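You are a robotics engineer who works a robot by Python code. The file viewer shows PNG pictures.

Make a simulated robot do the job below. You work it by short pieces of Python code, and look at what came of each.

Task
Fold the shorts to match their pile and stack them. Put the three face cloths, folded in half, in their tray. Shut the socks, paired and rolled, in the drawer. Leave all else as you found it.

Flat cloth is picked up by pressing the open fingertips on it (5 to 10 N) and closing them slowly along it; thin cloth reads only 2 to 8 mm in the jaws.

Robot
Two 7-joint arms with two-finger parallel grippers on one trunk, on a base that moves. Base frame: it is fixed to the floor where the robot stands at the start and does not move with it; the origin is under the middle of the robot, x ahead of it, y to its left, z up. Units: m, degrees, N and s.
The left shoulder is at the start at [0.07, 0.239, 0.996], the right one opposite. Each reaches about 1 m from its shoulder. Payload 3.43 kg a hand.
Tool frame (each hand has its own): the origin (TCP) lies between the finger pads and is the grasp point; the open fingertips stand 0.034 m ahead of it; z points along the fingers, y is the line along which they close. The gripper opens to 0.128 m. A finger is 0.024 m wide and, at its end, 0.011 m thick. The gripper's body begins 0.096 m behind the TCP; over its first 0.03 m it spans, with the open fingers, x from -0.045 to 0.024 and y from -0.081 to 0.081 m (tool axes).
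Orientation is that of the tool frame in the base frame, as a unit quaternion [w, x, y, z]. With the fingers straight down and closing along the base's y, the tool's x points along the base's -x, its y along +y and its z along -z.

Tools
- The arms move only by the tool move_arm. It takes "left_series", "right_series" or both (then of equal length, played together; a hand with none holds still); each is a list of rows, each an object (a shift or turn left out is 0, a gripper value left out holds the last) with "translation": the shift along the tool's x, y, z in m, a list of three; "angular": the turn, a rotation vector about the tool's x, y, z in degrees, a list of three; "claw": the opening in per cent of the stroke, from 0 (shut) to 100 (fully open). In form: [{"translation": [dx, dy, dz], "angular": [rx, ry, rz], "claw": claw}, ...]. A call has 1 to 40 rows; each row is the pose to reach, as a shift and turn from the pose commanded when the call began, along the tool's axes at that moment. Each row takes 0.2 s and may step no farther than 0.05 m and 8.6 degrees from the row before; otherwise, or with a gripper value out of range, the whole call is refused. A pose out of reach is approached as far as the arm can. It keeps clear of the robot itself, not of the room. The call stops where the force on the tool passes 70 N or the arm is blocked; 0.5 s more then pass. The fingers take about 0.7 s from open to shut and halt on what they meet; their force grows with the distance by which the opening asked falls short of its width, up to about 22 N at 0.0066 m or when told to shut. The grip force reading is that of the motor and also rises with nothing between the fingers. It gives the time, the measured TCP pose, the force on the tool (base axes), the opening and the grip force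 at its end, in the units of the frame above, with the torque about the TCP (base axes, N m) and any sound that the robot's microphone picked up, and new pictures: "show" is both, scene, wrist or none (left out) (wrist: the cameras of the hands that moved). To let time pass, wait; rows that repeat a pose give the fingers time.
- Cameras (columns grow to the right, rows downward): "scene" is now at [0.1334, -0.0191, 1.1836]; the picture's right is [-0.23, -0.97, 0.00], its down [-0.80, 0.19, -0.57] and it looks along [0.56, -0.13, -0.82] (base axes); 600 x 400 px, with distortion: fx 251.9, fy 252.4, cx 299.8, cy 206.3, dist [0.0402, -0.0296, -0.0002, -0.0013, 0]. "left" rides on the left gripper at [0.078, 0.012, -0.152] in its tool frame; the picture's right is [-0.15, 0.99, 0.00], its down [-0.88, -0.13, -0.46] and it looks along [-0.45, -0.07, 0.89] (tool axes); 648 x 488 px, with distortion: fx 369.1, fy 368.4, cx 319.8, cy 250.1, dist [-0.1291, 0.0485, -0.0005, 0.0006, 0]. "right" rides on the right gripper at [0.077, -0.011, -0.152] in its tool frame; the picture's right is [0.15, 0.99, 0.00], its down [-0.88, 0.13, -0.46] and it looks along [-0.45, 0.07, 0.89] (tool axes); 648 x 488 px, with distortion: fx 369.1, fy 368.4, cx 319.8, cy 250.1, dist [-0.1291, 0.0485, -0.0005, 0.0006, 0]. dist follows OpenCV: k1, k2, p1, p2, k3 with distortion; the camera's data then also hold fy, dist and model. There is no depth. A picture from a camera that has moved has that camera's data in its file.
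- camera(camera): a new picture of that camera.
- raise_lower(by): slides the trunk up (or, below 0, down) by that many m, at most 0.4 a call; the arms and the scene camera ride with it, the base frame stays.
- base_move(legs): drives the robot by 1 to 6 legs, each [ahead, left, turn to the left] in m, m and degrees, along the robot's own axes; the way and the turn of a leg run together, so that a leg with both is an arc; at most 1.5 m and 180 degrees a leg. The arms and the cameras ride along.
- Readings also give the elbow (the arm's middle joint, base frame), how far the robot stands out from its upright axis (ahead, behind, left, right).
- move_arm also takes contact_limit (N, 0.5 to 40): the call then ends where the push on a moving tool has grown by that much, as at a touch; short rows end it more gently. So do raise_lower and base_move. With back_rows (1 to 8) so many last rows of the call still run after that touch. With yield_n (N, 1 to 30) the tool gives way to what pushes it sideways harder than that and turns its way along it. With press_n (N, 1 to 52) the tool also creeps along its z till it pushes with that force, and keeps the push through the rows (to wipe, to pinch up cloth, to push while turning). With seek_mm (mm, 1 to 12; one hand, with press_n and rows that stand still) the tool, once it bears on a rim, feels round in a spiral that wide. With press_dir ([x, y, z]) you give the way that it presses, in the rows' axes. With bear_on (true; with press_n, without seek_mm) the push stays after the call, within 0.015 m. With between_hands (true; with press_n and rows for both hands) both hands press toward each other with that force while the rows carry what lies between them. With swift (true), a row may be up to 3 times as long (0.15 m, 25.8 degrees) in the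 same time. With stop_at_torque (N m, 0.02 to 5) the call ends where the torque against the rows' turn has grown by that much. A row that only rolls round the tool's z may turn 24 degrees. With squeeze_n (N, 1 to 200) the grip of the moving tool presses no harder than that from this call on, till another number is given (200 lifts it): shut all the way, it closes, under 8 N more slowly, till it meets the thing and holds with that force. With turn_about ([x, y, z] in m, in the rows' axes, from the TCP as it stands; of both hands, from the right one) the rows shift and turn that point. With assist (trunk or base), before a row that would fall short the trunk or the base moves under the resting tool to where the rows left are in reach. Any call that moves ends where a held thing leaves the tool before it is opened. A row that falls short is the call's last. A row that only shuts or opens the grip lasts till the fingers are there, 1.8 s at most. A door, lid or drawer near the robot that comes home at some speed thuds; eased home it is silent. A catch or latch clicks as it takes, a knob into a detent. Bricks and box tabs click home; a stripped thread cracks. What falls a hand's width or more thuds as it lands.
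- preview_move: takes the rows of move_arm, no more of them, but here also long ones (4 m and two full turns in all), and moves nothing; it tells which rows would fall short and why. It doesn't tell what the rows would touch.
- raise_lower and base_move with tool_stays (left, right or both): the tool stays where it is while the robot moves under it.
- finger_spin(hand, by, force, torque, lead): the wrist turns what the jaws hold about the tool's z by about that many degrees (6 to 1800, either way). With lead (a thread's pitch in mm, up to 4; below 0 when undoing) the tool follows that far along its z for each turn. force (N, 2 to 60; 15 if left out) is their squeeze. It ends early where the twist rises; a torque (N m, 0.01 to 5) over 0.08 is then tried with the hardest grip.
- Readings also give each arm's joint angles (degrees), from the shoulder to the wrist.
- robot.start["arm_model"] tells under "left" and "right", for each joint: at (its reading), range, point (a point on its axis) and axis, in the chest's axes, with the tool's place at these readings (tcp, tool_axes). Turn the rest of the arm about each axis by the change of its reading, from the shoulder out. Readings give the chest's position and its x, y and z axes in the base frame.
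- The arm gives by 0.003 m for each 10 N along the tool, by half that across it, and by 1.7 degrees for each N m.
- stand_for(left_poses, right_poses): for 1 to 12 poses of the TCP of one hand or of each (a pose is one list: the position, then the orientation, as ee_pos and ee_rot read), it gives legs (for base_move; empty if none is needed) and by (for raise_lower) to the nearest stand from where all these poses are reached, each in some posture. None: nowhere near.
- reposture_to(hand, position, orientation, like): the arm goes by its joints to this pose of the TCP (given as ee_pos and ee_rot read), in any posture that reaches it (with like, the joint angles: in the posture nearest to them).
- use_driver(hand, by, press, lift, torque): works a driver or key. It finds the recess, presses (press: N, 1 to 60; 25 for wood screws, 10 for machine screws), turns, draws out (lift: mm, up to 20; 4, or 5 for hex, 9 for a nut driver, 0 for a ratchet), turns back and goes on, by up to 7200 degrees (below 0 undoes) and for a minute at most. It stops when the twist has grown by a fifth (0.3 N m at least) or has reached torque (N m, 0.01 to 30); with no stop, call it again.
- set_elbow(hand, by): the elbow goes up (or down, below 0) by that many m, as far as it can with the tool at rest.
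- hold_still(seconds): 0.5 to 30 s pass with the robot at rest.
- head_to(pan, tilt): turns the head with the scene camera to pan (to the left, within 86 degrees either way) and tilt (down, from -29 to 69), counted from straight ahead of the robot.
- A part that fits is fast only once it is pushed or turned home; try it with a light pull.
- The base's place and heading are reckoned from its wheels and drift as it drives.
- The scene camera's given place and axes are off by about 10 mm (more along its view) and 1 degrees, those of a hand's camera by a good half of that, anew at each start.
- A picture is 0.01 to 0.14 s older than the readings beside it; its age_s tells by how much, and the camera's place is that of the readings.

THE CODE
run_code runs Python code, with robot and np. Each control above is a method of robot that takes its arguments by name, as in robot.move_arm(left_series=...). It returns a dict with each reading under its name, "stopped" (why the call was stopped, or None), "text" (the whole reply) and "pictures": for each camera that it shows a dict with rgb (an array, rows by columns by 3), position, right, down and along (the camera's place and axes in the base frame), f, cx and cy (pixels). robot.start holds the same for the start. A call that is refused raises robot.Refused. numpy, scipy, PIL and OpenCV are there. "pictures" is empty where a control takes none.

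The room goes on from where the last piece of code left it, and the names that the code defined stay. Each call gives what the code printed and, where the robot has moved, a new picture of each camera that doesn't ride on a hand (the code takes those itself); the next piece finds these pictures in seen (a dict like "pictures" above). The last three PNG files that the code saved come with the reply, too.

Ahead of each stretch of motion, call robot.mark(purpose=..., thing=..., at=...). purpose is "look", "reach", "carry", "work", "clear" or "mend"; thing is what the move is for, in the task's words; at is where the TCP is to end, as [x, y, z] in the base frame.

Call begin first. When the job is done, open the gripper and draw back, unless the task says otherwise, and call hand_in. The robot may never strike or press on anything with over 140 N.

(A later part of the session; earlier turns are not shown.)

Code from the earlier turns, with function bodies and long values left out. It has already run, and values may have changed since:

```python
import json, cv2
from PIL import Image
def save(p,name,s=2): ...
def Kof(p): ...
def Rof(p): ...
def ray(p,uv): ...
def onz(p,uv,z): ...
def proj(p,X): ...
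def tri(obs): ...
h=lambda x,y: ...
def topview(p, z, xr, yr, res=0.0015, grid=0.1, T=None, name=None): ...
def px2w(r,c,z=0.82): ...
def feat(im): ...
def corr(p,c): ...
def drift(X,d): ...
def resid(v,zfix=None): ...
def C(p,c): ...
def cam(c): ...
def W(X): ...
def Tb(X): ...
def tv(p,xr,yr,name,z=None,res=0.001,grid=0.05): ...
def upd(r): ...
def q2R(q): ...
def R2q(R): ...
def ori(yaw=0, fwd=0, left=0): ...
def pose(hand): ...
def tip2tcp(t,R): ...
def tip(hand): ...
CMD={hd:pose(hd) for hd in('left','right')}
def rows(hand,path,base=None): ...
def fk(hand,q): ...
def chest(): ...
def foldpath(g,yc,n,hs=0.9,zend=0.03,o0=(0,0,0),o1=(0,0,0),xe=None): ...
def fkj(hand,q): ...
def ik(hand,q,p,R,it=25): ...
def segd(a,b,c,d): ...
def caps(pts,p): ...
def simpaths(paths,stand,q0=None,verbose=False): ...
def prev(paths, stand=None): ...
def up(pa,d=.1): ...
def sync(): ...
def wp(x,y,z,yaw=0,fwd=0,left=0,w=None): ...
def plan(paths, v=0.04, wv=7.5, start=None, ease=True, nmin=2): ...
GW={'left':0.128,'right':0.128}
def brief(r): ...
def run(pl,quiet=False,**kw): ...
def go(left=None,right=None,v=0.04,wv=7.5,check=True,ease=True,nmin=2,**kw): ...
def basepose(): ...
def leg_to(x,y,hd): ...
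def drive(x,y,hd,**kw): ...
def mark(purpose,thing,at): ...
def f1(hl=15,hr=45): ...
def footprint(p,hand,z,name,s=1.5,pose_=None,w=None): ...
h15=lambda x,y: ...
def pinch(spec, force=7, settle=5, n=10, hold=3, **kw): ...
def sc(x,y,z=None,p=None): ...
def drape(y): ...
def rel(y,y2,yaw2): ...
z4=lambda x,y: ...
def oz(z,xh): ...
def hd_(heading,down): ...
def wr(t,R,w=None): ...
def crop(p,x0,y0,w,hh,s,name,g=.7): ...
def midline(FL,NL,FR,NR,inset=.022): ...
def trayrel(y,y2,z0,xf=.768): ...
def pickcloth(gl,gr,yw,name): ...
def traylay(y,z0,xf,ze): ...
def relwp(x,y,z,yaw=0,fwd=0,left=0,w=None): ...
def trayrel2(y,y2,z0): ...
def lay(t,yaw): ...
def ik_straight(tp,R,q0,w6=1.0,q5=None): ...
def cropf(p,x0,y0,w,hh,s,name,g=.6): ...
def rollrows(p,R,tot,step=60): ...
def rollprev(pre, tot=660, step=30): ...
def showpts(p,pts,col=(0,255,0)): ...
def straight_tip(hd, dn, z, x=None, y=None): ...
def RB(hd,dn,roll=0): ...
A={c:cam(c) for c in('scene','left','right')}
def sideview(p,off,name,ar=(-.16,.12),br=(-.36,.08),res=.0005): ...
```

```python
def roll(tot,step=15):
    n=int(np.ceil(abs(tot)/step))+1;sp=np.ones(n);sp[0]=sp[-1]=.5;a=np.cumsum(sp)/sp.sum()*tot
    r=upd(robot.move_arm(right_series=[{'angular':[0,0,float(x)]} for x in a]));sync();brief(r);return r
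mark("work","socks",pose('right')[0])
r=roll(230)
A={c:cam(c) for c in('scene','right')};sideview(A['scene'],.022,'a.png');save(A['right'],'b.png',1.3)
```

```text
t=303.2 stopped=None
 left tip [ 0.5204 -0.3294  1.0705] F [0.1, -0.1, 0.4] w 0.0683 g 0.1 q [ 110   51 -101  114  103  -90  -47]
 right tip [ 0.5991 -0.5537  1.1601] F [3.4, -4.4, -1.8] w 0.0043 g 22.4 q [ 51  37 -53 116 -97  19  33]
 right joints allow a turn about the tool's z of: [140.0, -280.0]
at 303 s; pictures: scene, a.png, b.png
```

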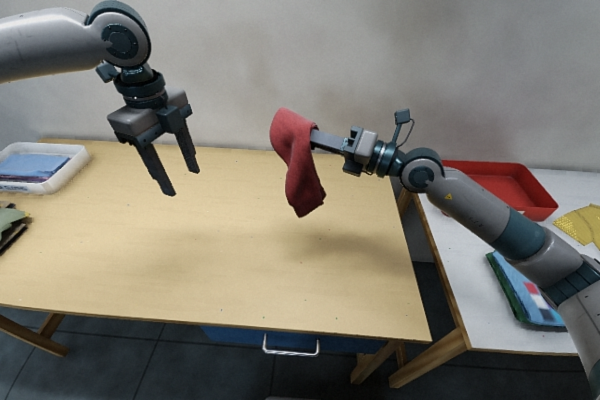

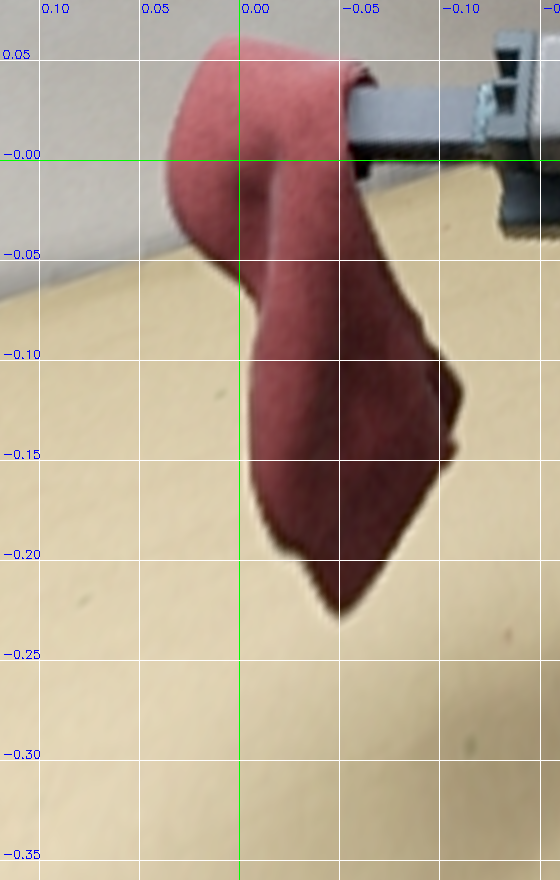

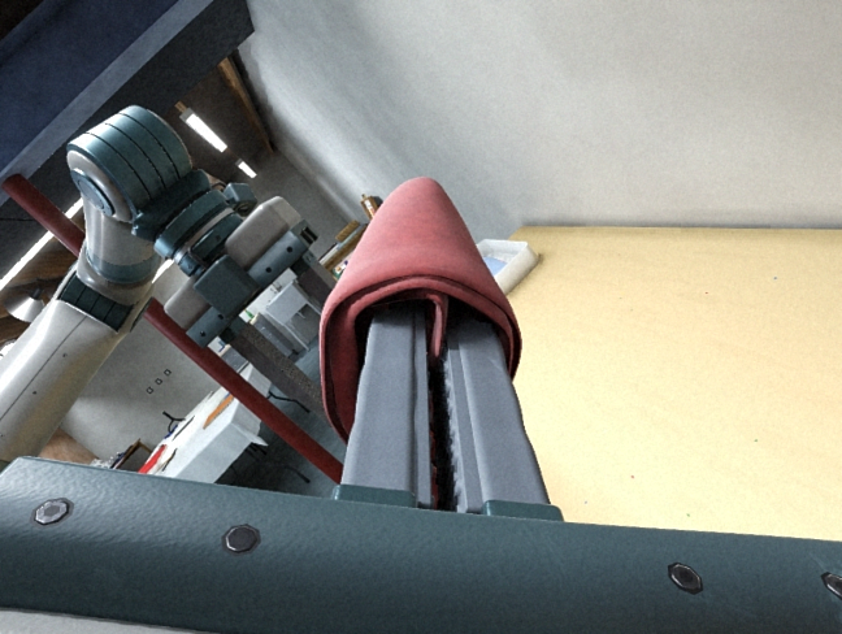

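```python
tp,q4,el,e=straight_tip(70,-22,1.19,x=.56);print(tp,q4,el)
Rn=RB(70,-22,230);print(np.degrees((pose('right')[1].inv()*Rn).magnitude()))
mark("work","socks",tip2tcp(tp,Rn))
r=go(right=[wr(tp,Rn)],wv=4,v=.02)
print(rollprev([],tot=390))
A={c:cam(c) for c in('scene','right')};sideview(A['scene'],.022,'a.png')
```

```text
[ 0.56  -0.484  1.19 ] [ 45.  26. -57. 115.] [ 0.34  -1.009  0.98 ]
18.83413523652031
t=306.1 stopped=None
 left tip [ 0.5204 -0.329   1.0704] F [0.0, 0.3, 0.4] w 0.0683 g 0.1 q [ 110   51 -101  113  103  -90  -47]
 right tip [ 0.5604 -0.4838  1.1903] F [3.6, -5.5, -2.2] w 0.0043 g 22.2 q [  42   24  -52  116 -102    5   26]
 right joints allow a turn about the tool's z of: [160.0, -260.0]
every row is in reach
at 306 s; pictures: scene, a.png
```

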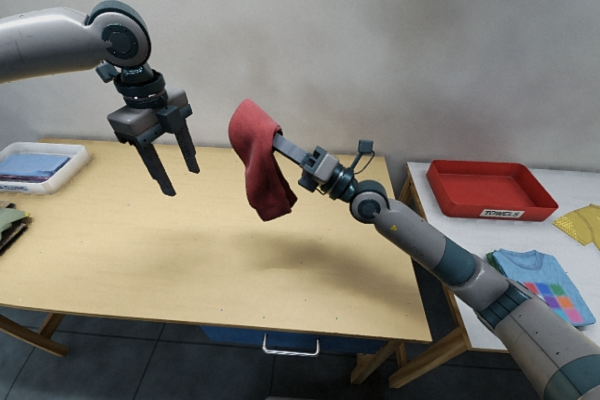

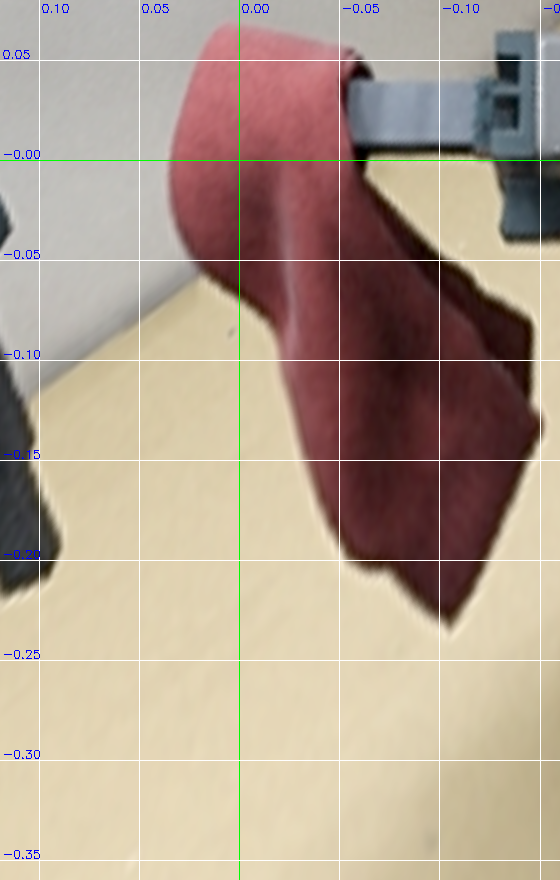

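```python
tp,q4,el,e=straight_tip(70,15,1.10,x=.60);print(tp,q4,el)
Rn=RB(70,15,230)
mark("mend","socks",tip2tcp(tp,Rn))
r=go(right=[wr(tp,Rn)],wv=4.5,v=.02)
print(rollprev([],tot=390))
A={c:cam(c) for c in('scene','right')};sideview(A['scene'],.022,'a.png')
```

```text
[ 0.6   -0.587  1.1  ] [  94.   45. -108.  115.] [ 0.369 -1.126  1.259]
t=309.8 stopped=None
 left tip [ 0.5205 -0.3295  1.0705] F [-0.1, -0.1, 0.5] w 0.0683 g 0.1 q [ 110   51 -101  113  103  -90  -47]
 right tip [ 0.5997 -0.5869  1.1002] F [1.8, -2.7, -1.7] w 0.0043 g 22.0 q [ 54  40 -52 116 -98  38  38]
 right joints allow a turn about the tool's z of: [140.0, -210.0]
right hand would fall short: row 13 (row 13: joint 5, 7 at its end (1 is at the shoulder); short by 0.002 m and 8.0 degrees; another posture of the arm reaches the last pose; with assist the robot looks for a place from which the rows are in reach)
at 310 s; pictures: scene, a.png
```

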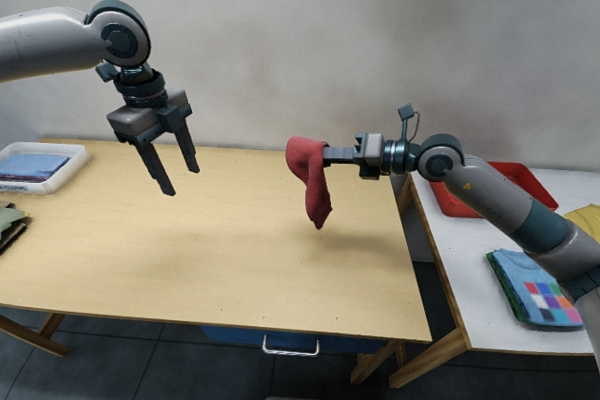

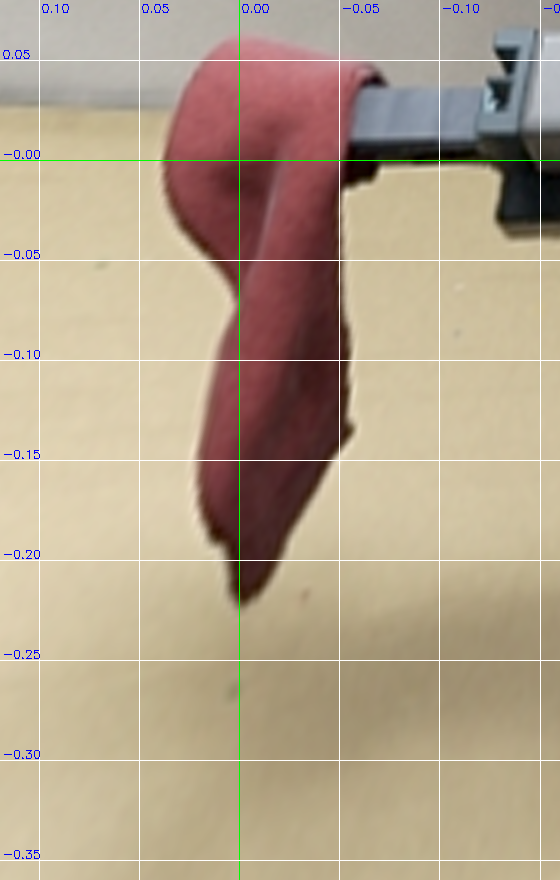

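```python
mark("work","socks",pose('right')[0])
r=roll(190,step=14)
A={c:cam(c) for c in('scene','right')};sideview(A['scene'],.026,'a.png');save(A['right'],'b.png',1.3)
print(rollprev([],tot=210,step=15))
```

```text
t=316.3 stopped=None
 left tip [ 0.5204 -0.3296  1.0706] F [0.2, -0.2, -0.1] w 0.0683 g 0.1 q [ 111   51 -102  114  103  -89  -47]
 right tip [ 0.5995 -0.5868  1.0997] F [2.5, -3.1, -2.8] w 0.0043 g 22.0 q [  94   46 -108  116   15    0  130]
 right joints allow a turn about the tool's z of: [190.0, -360.0]
right hand would fall short: row 13, 14 (row 13: joint 5, 7 at its end (1 is at the shoulder); short by 0.001 m and 4.0 degrees; another posture of the arm reaches the last pose; with assist the robot looks for a place from which the rows are in reach)
at 318 s; pictures: scene, a.png, b.png
```

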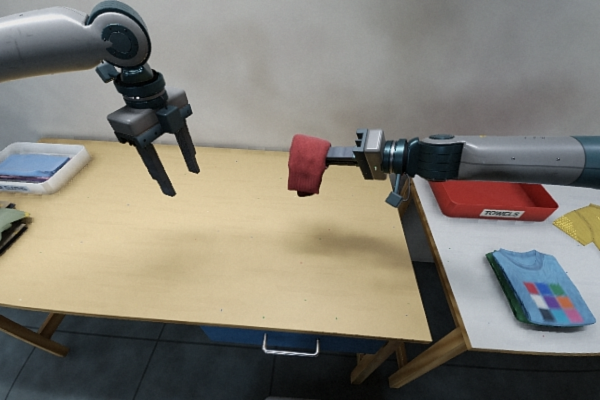

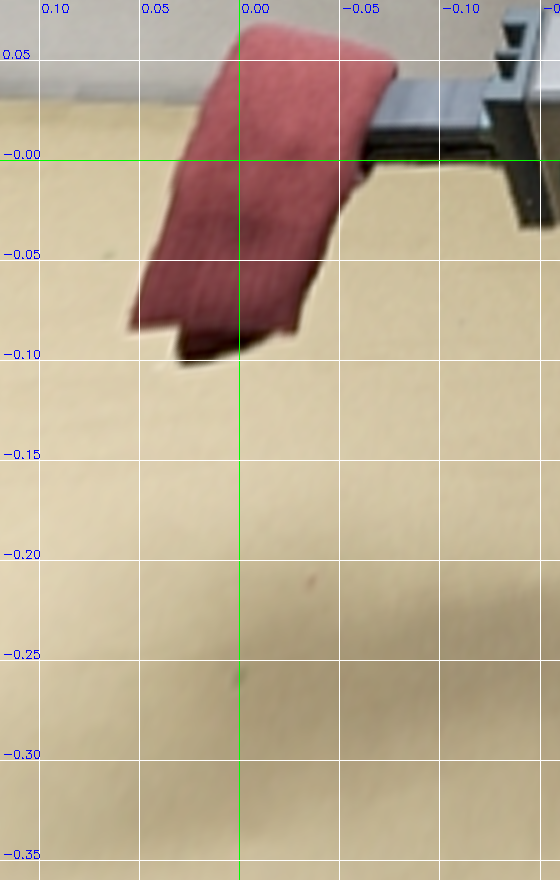

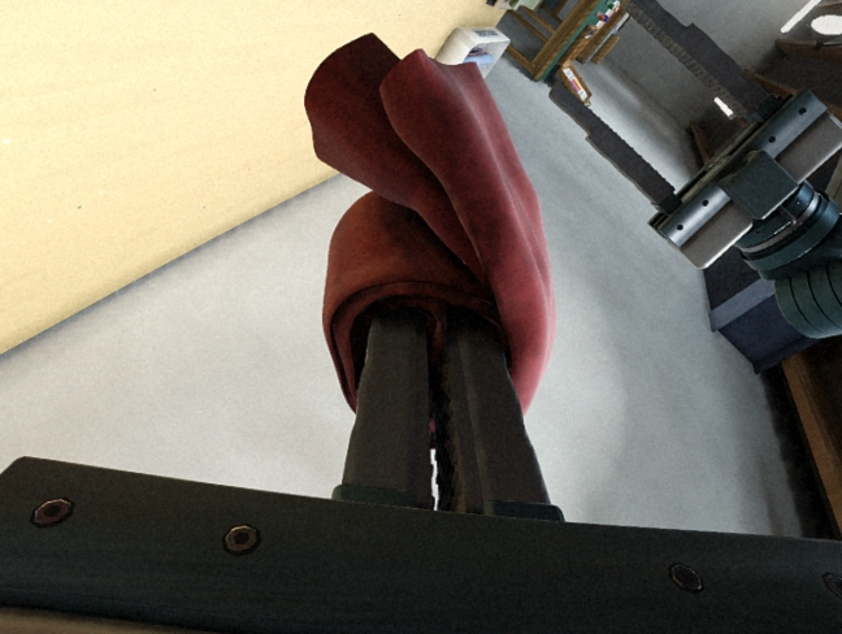

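```python
tp,q4,el,e=straight_tip(70,3,1.02,x=.58);print(tp,q4,el)
mark("work","socks",tip2tcp(tp,RB(70,3,420+120)))
t0=tip('right')
r=go(right=[wr(t0+(tp-t0)*.4,RB(70,6,420+35)),wr(tp,RB(70,3,420+120))],wv=8,v=.02)
A={c:cam(c) for c in('scene','right')};sideview(A['scene'],.028,'a.png',br=(-.15,.1));save(A['right'],'b.png',1.3);cs=crop(A['scene'],250,140,120,100,8,'c.png',.7)
```

```text
[ 0.58  -0.535  1.02 ] [ 58.  40. -82. 111.] [ 0.346 -1.094  1.066]
t=321.7 stopped=None
 left tip [ 0.5204 -0.3294  1.0706] F [0.2, -0.2, -0.1] w 0.0683 g 0.1 q [ 111   51 -102  114  103  -89  -47]
 right tip [ 0.5808 -0.5354  1.0194] F [2.1, -4.5, -1.6] w 0.0043 g 22.3 q [ 57  40 -80 112  69  -1 173]
 right joints allow a turn about the tool's z of: [90.0, -360.0]
at 322 s; pictures: scene, a.png, b.png, c.png
```

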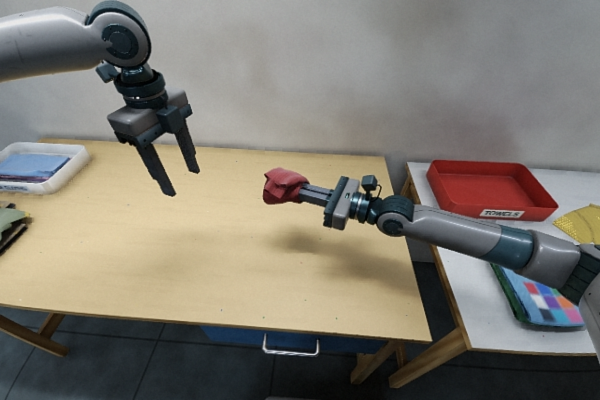

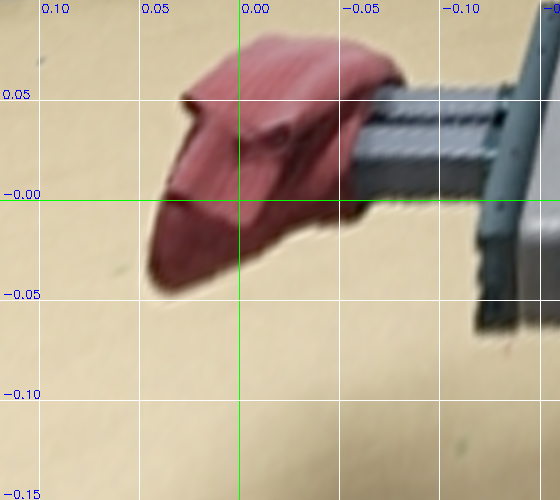

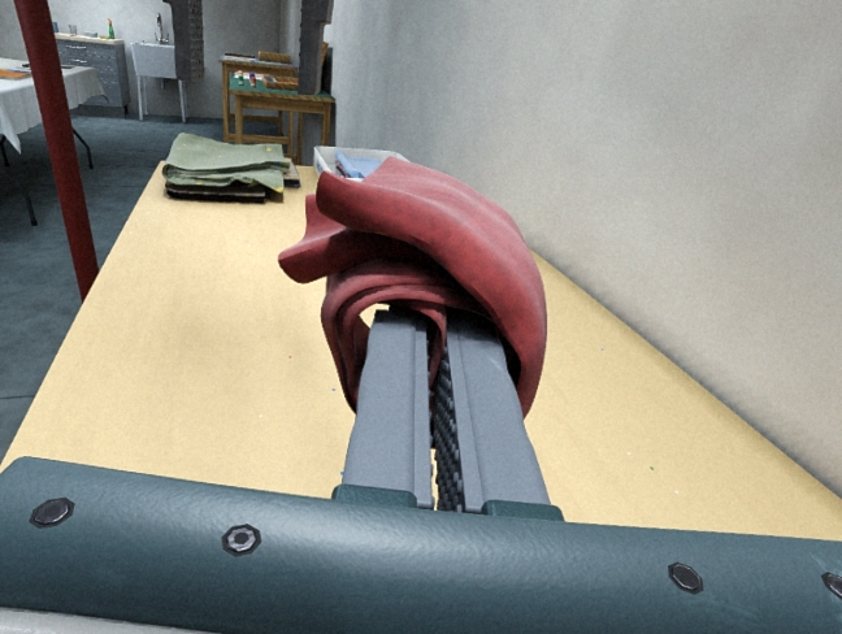

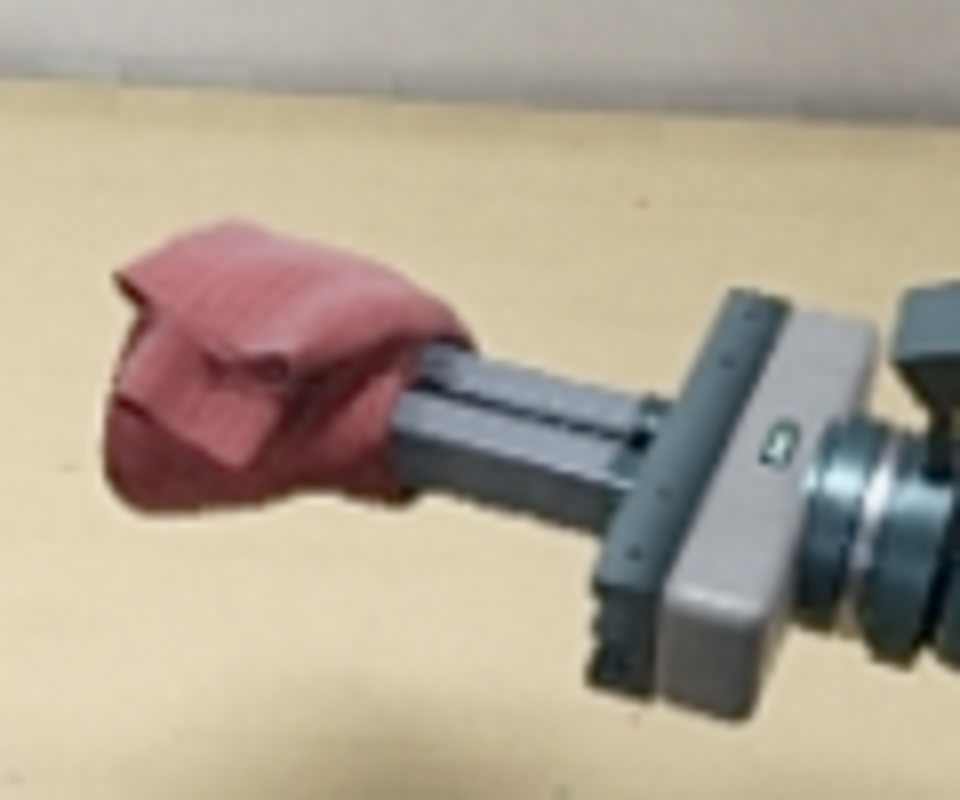

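```python
zb=hd_(70,3);nn=np.array([-np.sin(np.radians(70)),np.cos(np.radians(70)),0]);tB=tip('right')
gA=tB+zb*.017
mark("reach","socks",gA+[0,0,.005])
r=go(left=[wp(gA[0]-.02,gA[1]+.08,gA[2]+.075,-110,w=.11),wp(gA[0],gA[1]+.003,gA[2]+.065,-110,w=.11)],right=[wr(tB,RB(70,3,540-45)),wr(tB,RB(70,3,540-65))],wv=7,v=.03)
A={c:cam(c) for c in('scene','left','right')};footprint(A['left'],'left',tB[2],'a.png');save(A['right'],'b.png',1.3);cs=crop(A['scene'],230,110,150,130,7,'c.png',.7)
```

```text
t=325.1 stopped=None
 left tip [ 0.5859 -0.5174  1.0833] F [0.2, 0.8, 0.5] w 0.1102 g 0.1 q [ 108   25 -100   96  106  -87  -41]
 right tip [ 0.58  -0.536  1.02 ] F [1.6, -3.5, -1.8] w 0.0043 g 21.4 q [ 58  40 -81 112  39   0 139]
 left joints allow a turn about the tool's z of: [130.0, -240.0]
 right joints allow a turn about the tool's z of: [150.0, -360.0]
at 325 s; pictures: scene, a.png, b.png, c.png
```

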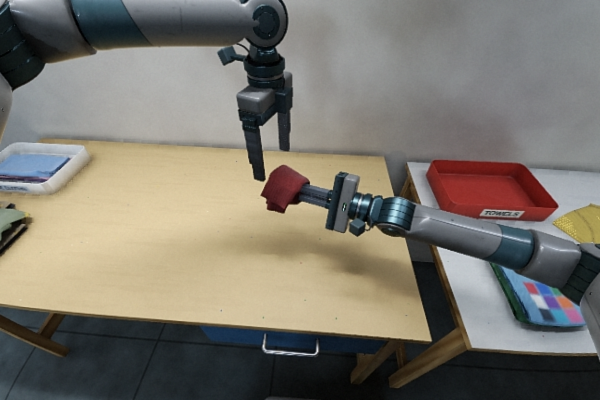

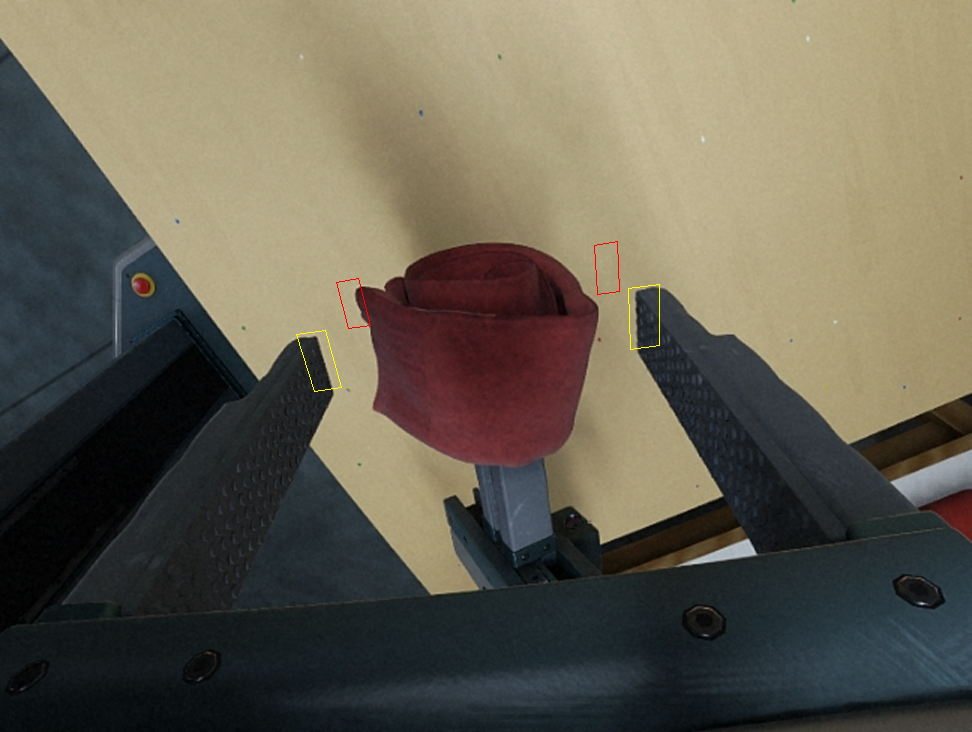

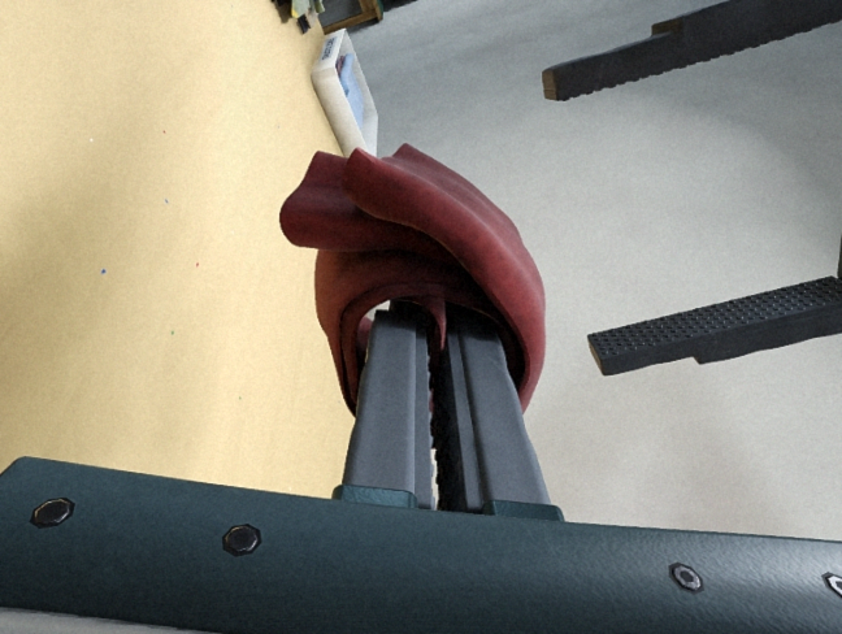

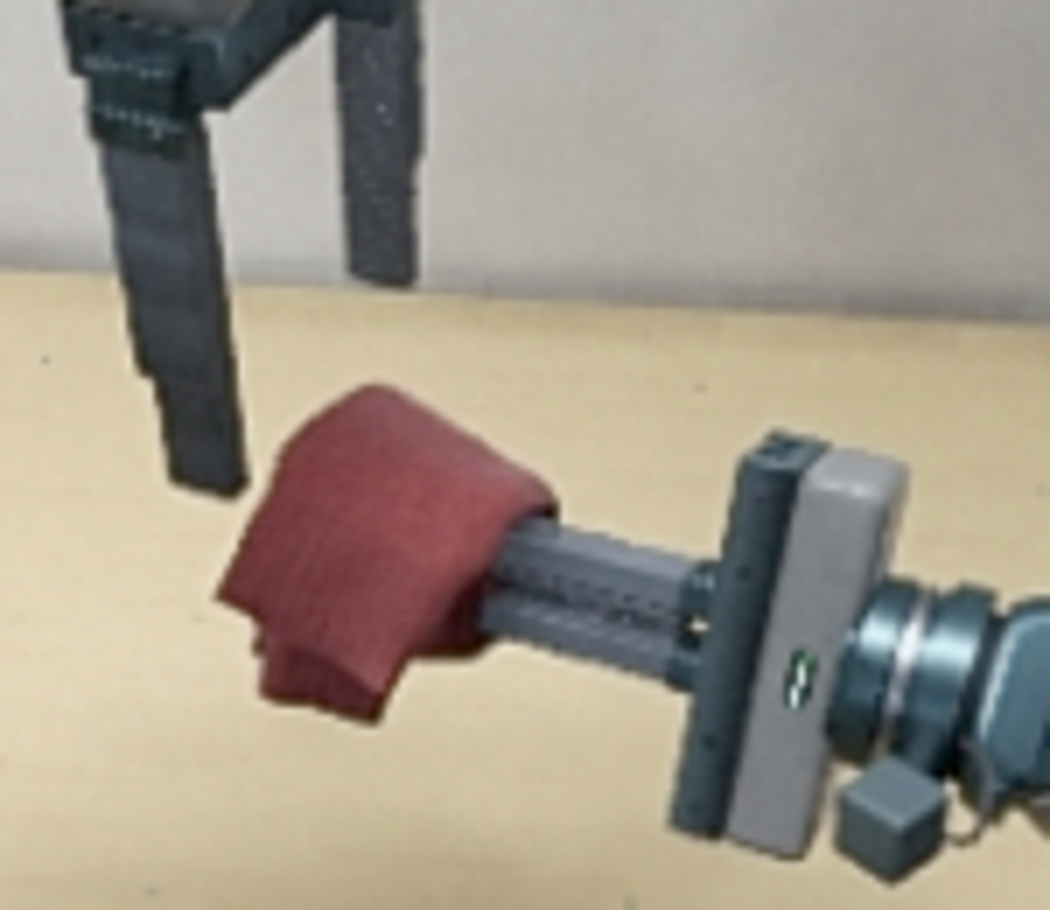

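```python
gA=tB+zb*.0165
r=go(left=[wp(*(gA-nn*.007+[0,0,.04]),-110,w=.098),wp(*(gA-nn*.006+[0,0,.0]),-110,w=.094),wp(*(gA+[0,0,-.03]),-110,w=.08)],v=.018,quiet=True)
save(cam('left'),'a.png',1.3)
p,R=CMD['left'];r=run({'left':[(p,R,w) for w in(.07,.06,.05,.04,.03,.02,.01,0,0,0)]},squeeze_n=14)
A={c:cam(c) for c in('scene','left','right')};save(A['left'],'b.png',1.3);cs=crop(A['scene'],230,110,150,130,7,'c.png',.7)
```

```text
t=335.3 stopped=None
 left tip [ 0.588  -0.5162  0.9874] F [1.7, 10.8, 0.9] w 0.0218 g 9.0 q [ 100   25 -103   98   98  -80  -39]
 right tip [ 0.5794 -0.5396  1.0192] F [0.3, -14.1, -2.8] w 0.0043 g 21.8 q [ 58  41 -81 112  39   0 139]
 left joints allow a turn about the tool's z of: [130.0, -230.0]
at 336 s; pictures: scene, a.png, b.png, c.png
```

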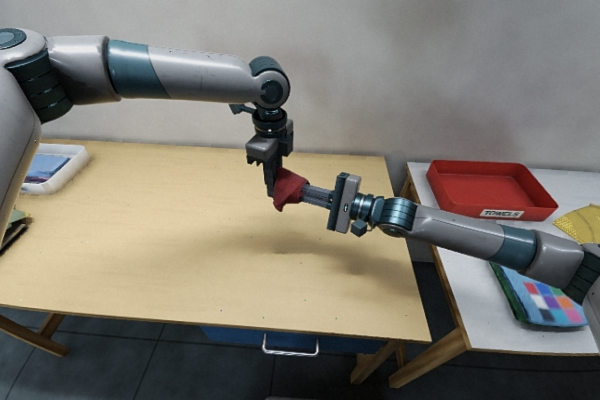

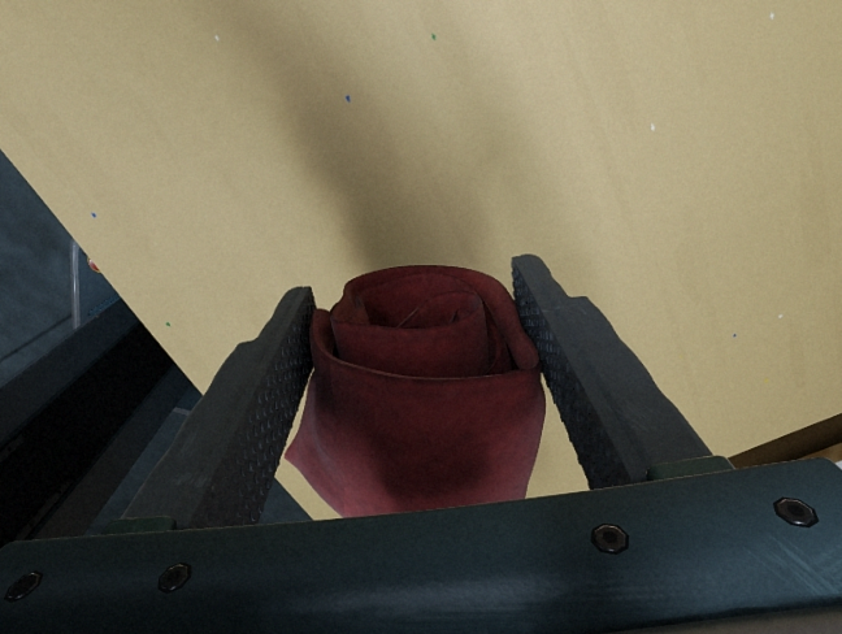

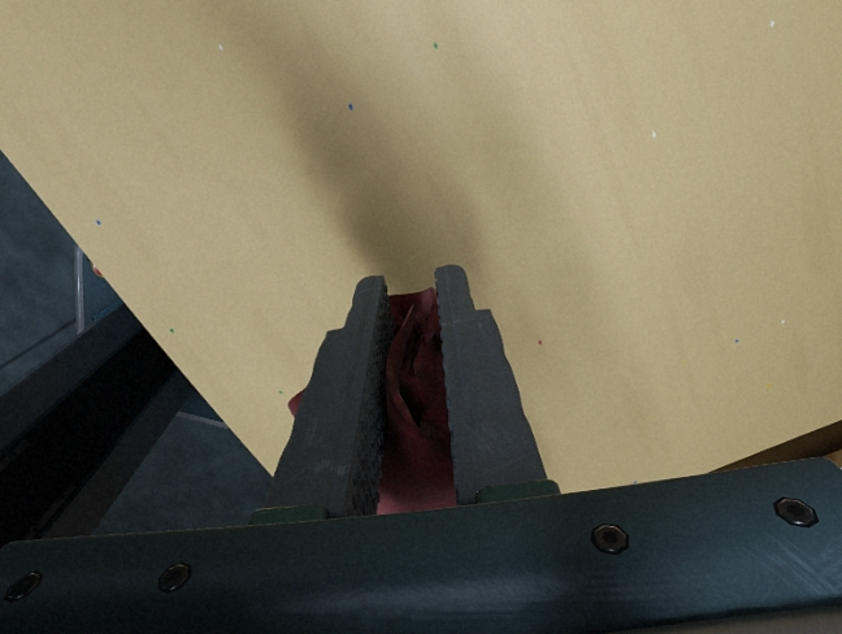

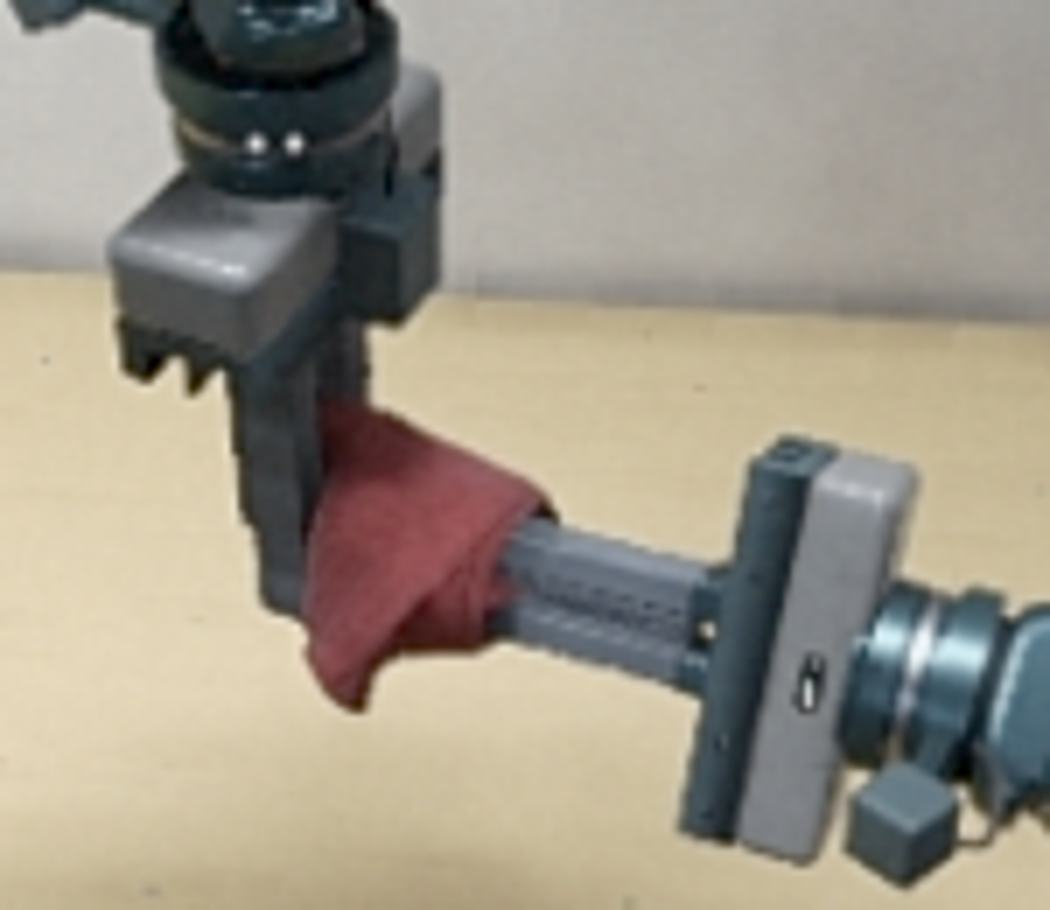

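```python
mark("clear","socks",pose('right')[0]-zb*.11)
c=.012/.128*100
r=upd(robot.move_arm(right_series=[{'translation':[0,0,-d],'claw':c} for d in(.002,.003,.004,.007,.011,.015,.015,.015)]));GW['right']=.012;sync();brief(r)
A={c:cam(c) for c in('scene','left','right')};save(A['left'],'a.png',1.3);save(A['right'],'b.png',1.3);cs=crop(A['scene'],230,110,150,130,7,'c.png',.7)
```

```text
t=337.4 stopped=None
 left tip [ 0.586  -0.5205  0.9888] F [-0.4, -1.1, 1.3] w 0.0086 g 11.8 q [ 101   25 -103   98   98  -80  -39]
 right tip [ 0.5747 -0.549   1.0204] F [2.9, -2.6, -2.9] w 0.0112 g 0.0 q [ 58  42 -82 113  40   0 139]
 right joints allow a turn about the tool's z of: [150.0, -360.0]
at 338 s; pictures: scene, a.png, b.png, c.png
```

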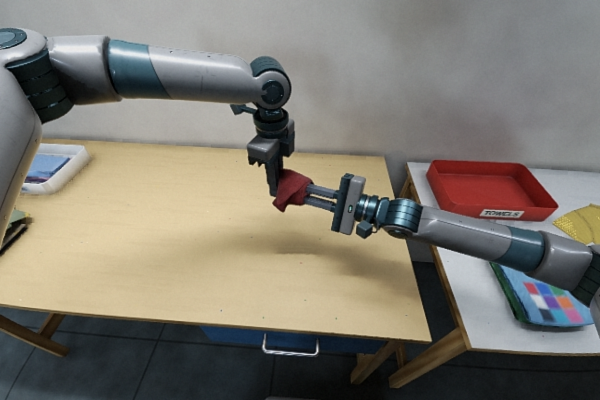

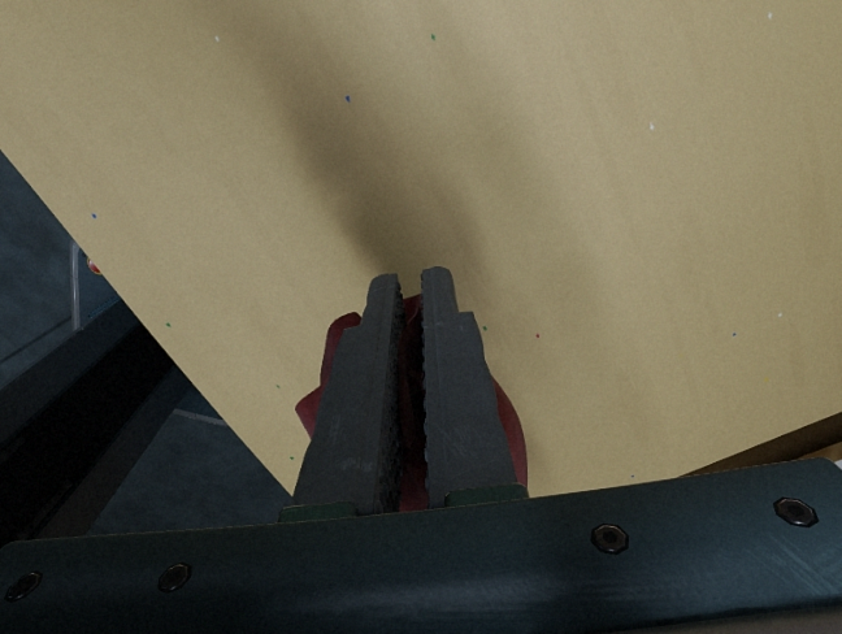

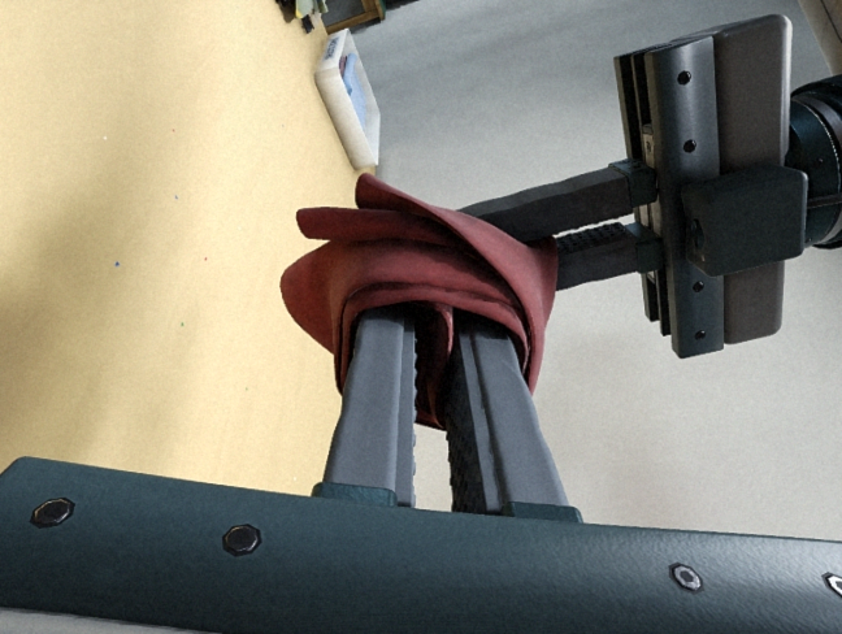

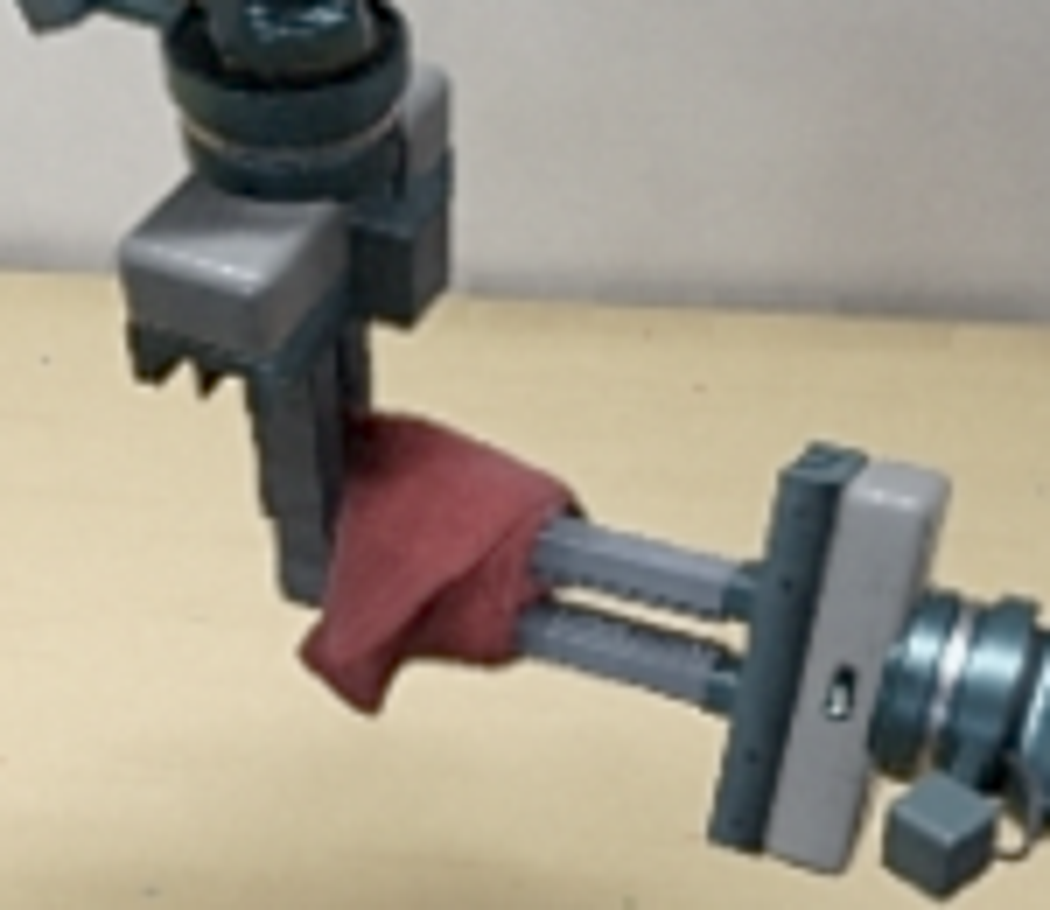

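```python
cl=crop(A['left'],220,190,200,220,4.5,'a.png',.4);cr=crop(A['right'],200,120,260,240,4,'b.png',.7);sideview(A['scene'],.015,'c.png',br=(-.1,.1),res=.0003)
```

```text
at 338 s; pictures: a.png, b.png, c.png
```

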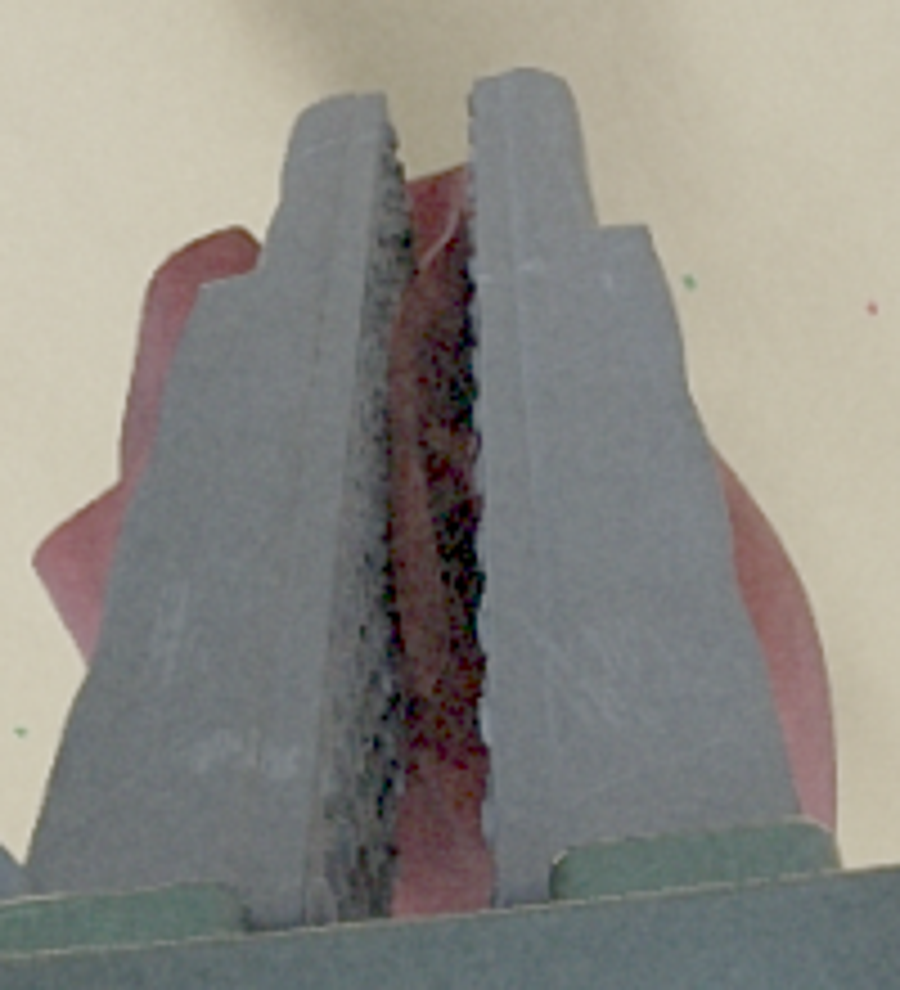

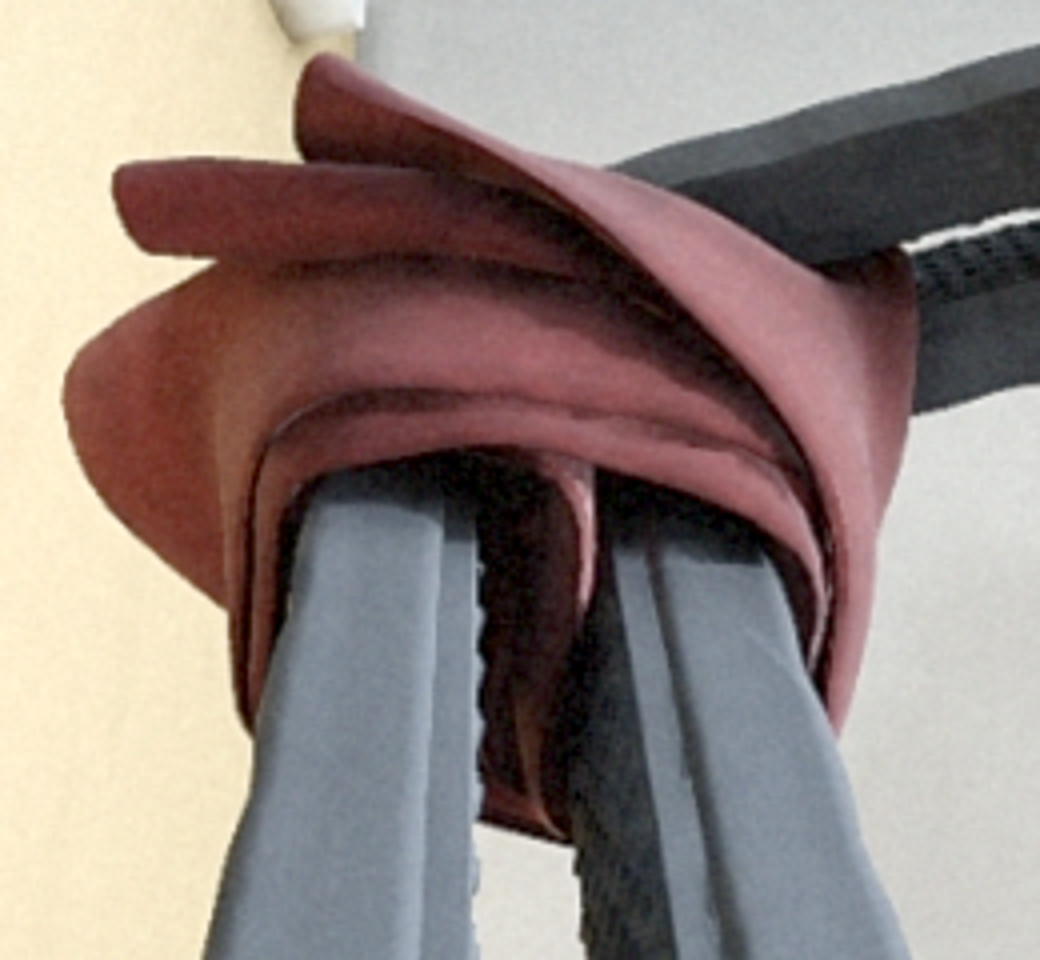

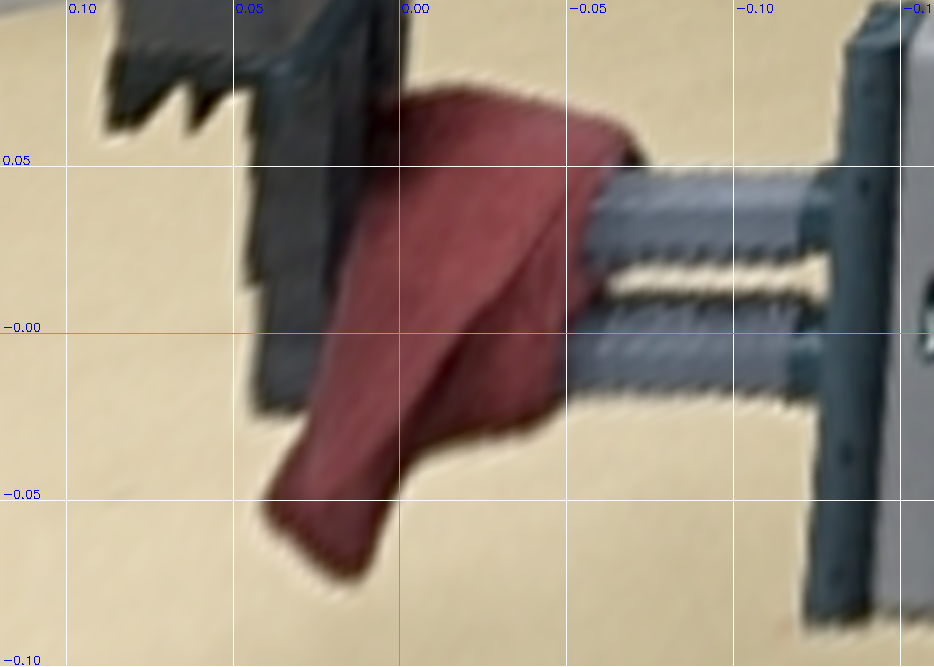

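```python
c=.007/.128*100
rw=[{'claw':c}]*2+[{'translation':[0,0,-.022*s],'angular':[0,0,-18*s],'claw':c} for s in(.15,.35,.55,.75,.9,1)]
r=upd(robot.move_arm(right_series=rw));GW['right']=.007;sync();brief(r)
A={c:cam(c) for c in('scene','left','right')};cl=crop(A['left'],220,190,200,220,4.5,'a.png',.4);cr=crop(A['right'],180,100,300,260,3.5,'b.png',.7);sideview(A['scene'],.015,'c.png',br=(-.1,.1),res=.0003)
```

```text
t=340.8 stopped=None
 left tip [ 0.5866 -0.5204  0.9879] F [0.0, -1.1, -0.1] w 0.0069 g 11.2 q [ 100   25 -103   98   98  -80  -39]
 right tip [ 0.5672 -0.5703  1.0222] F [2.4, -2.3, -1.0] w 0.0076 g 0.3 q [ 58  45 -82 115  31   2 129]
 right joints allow a turn about the tool's z of: [90.0, -360.0]
at 341 s; pictures: scene, a.png, b.png, c.png
```

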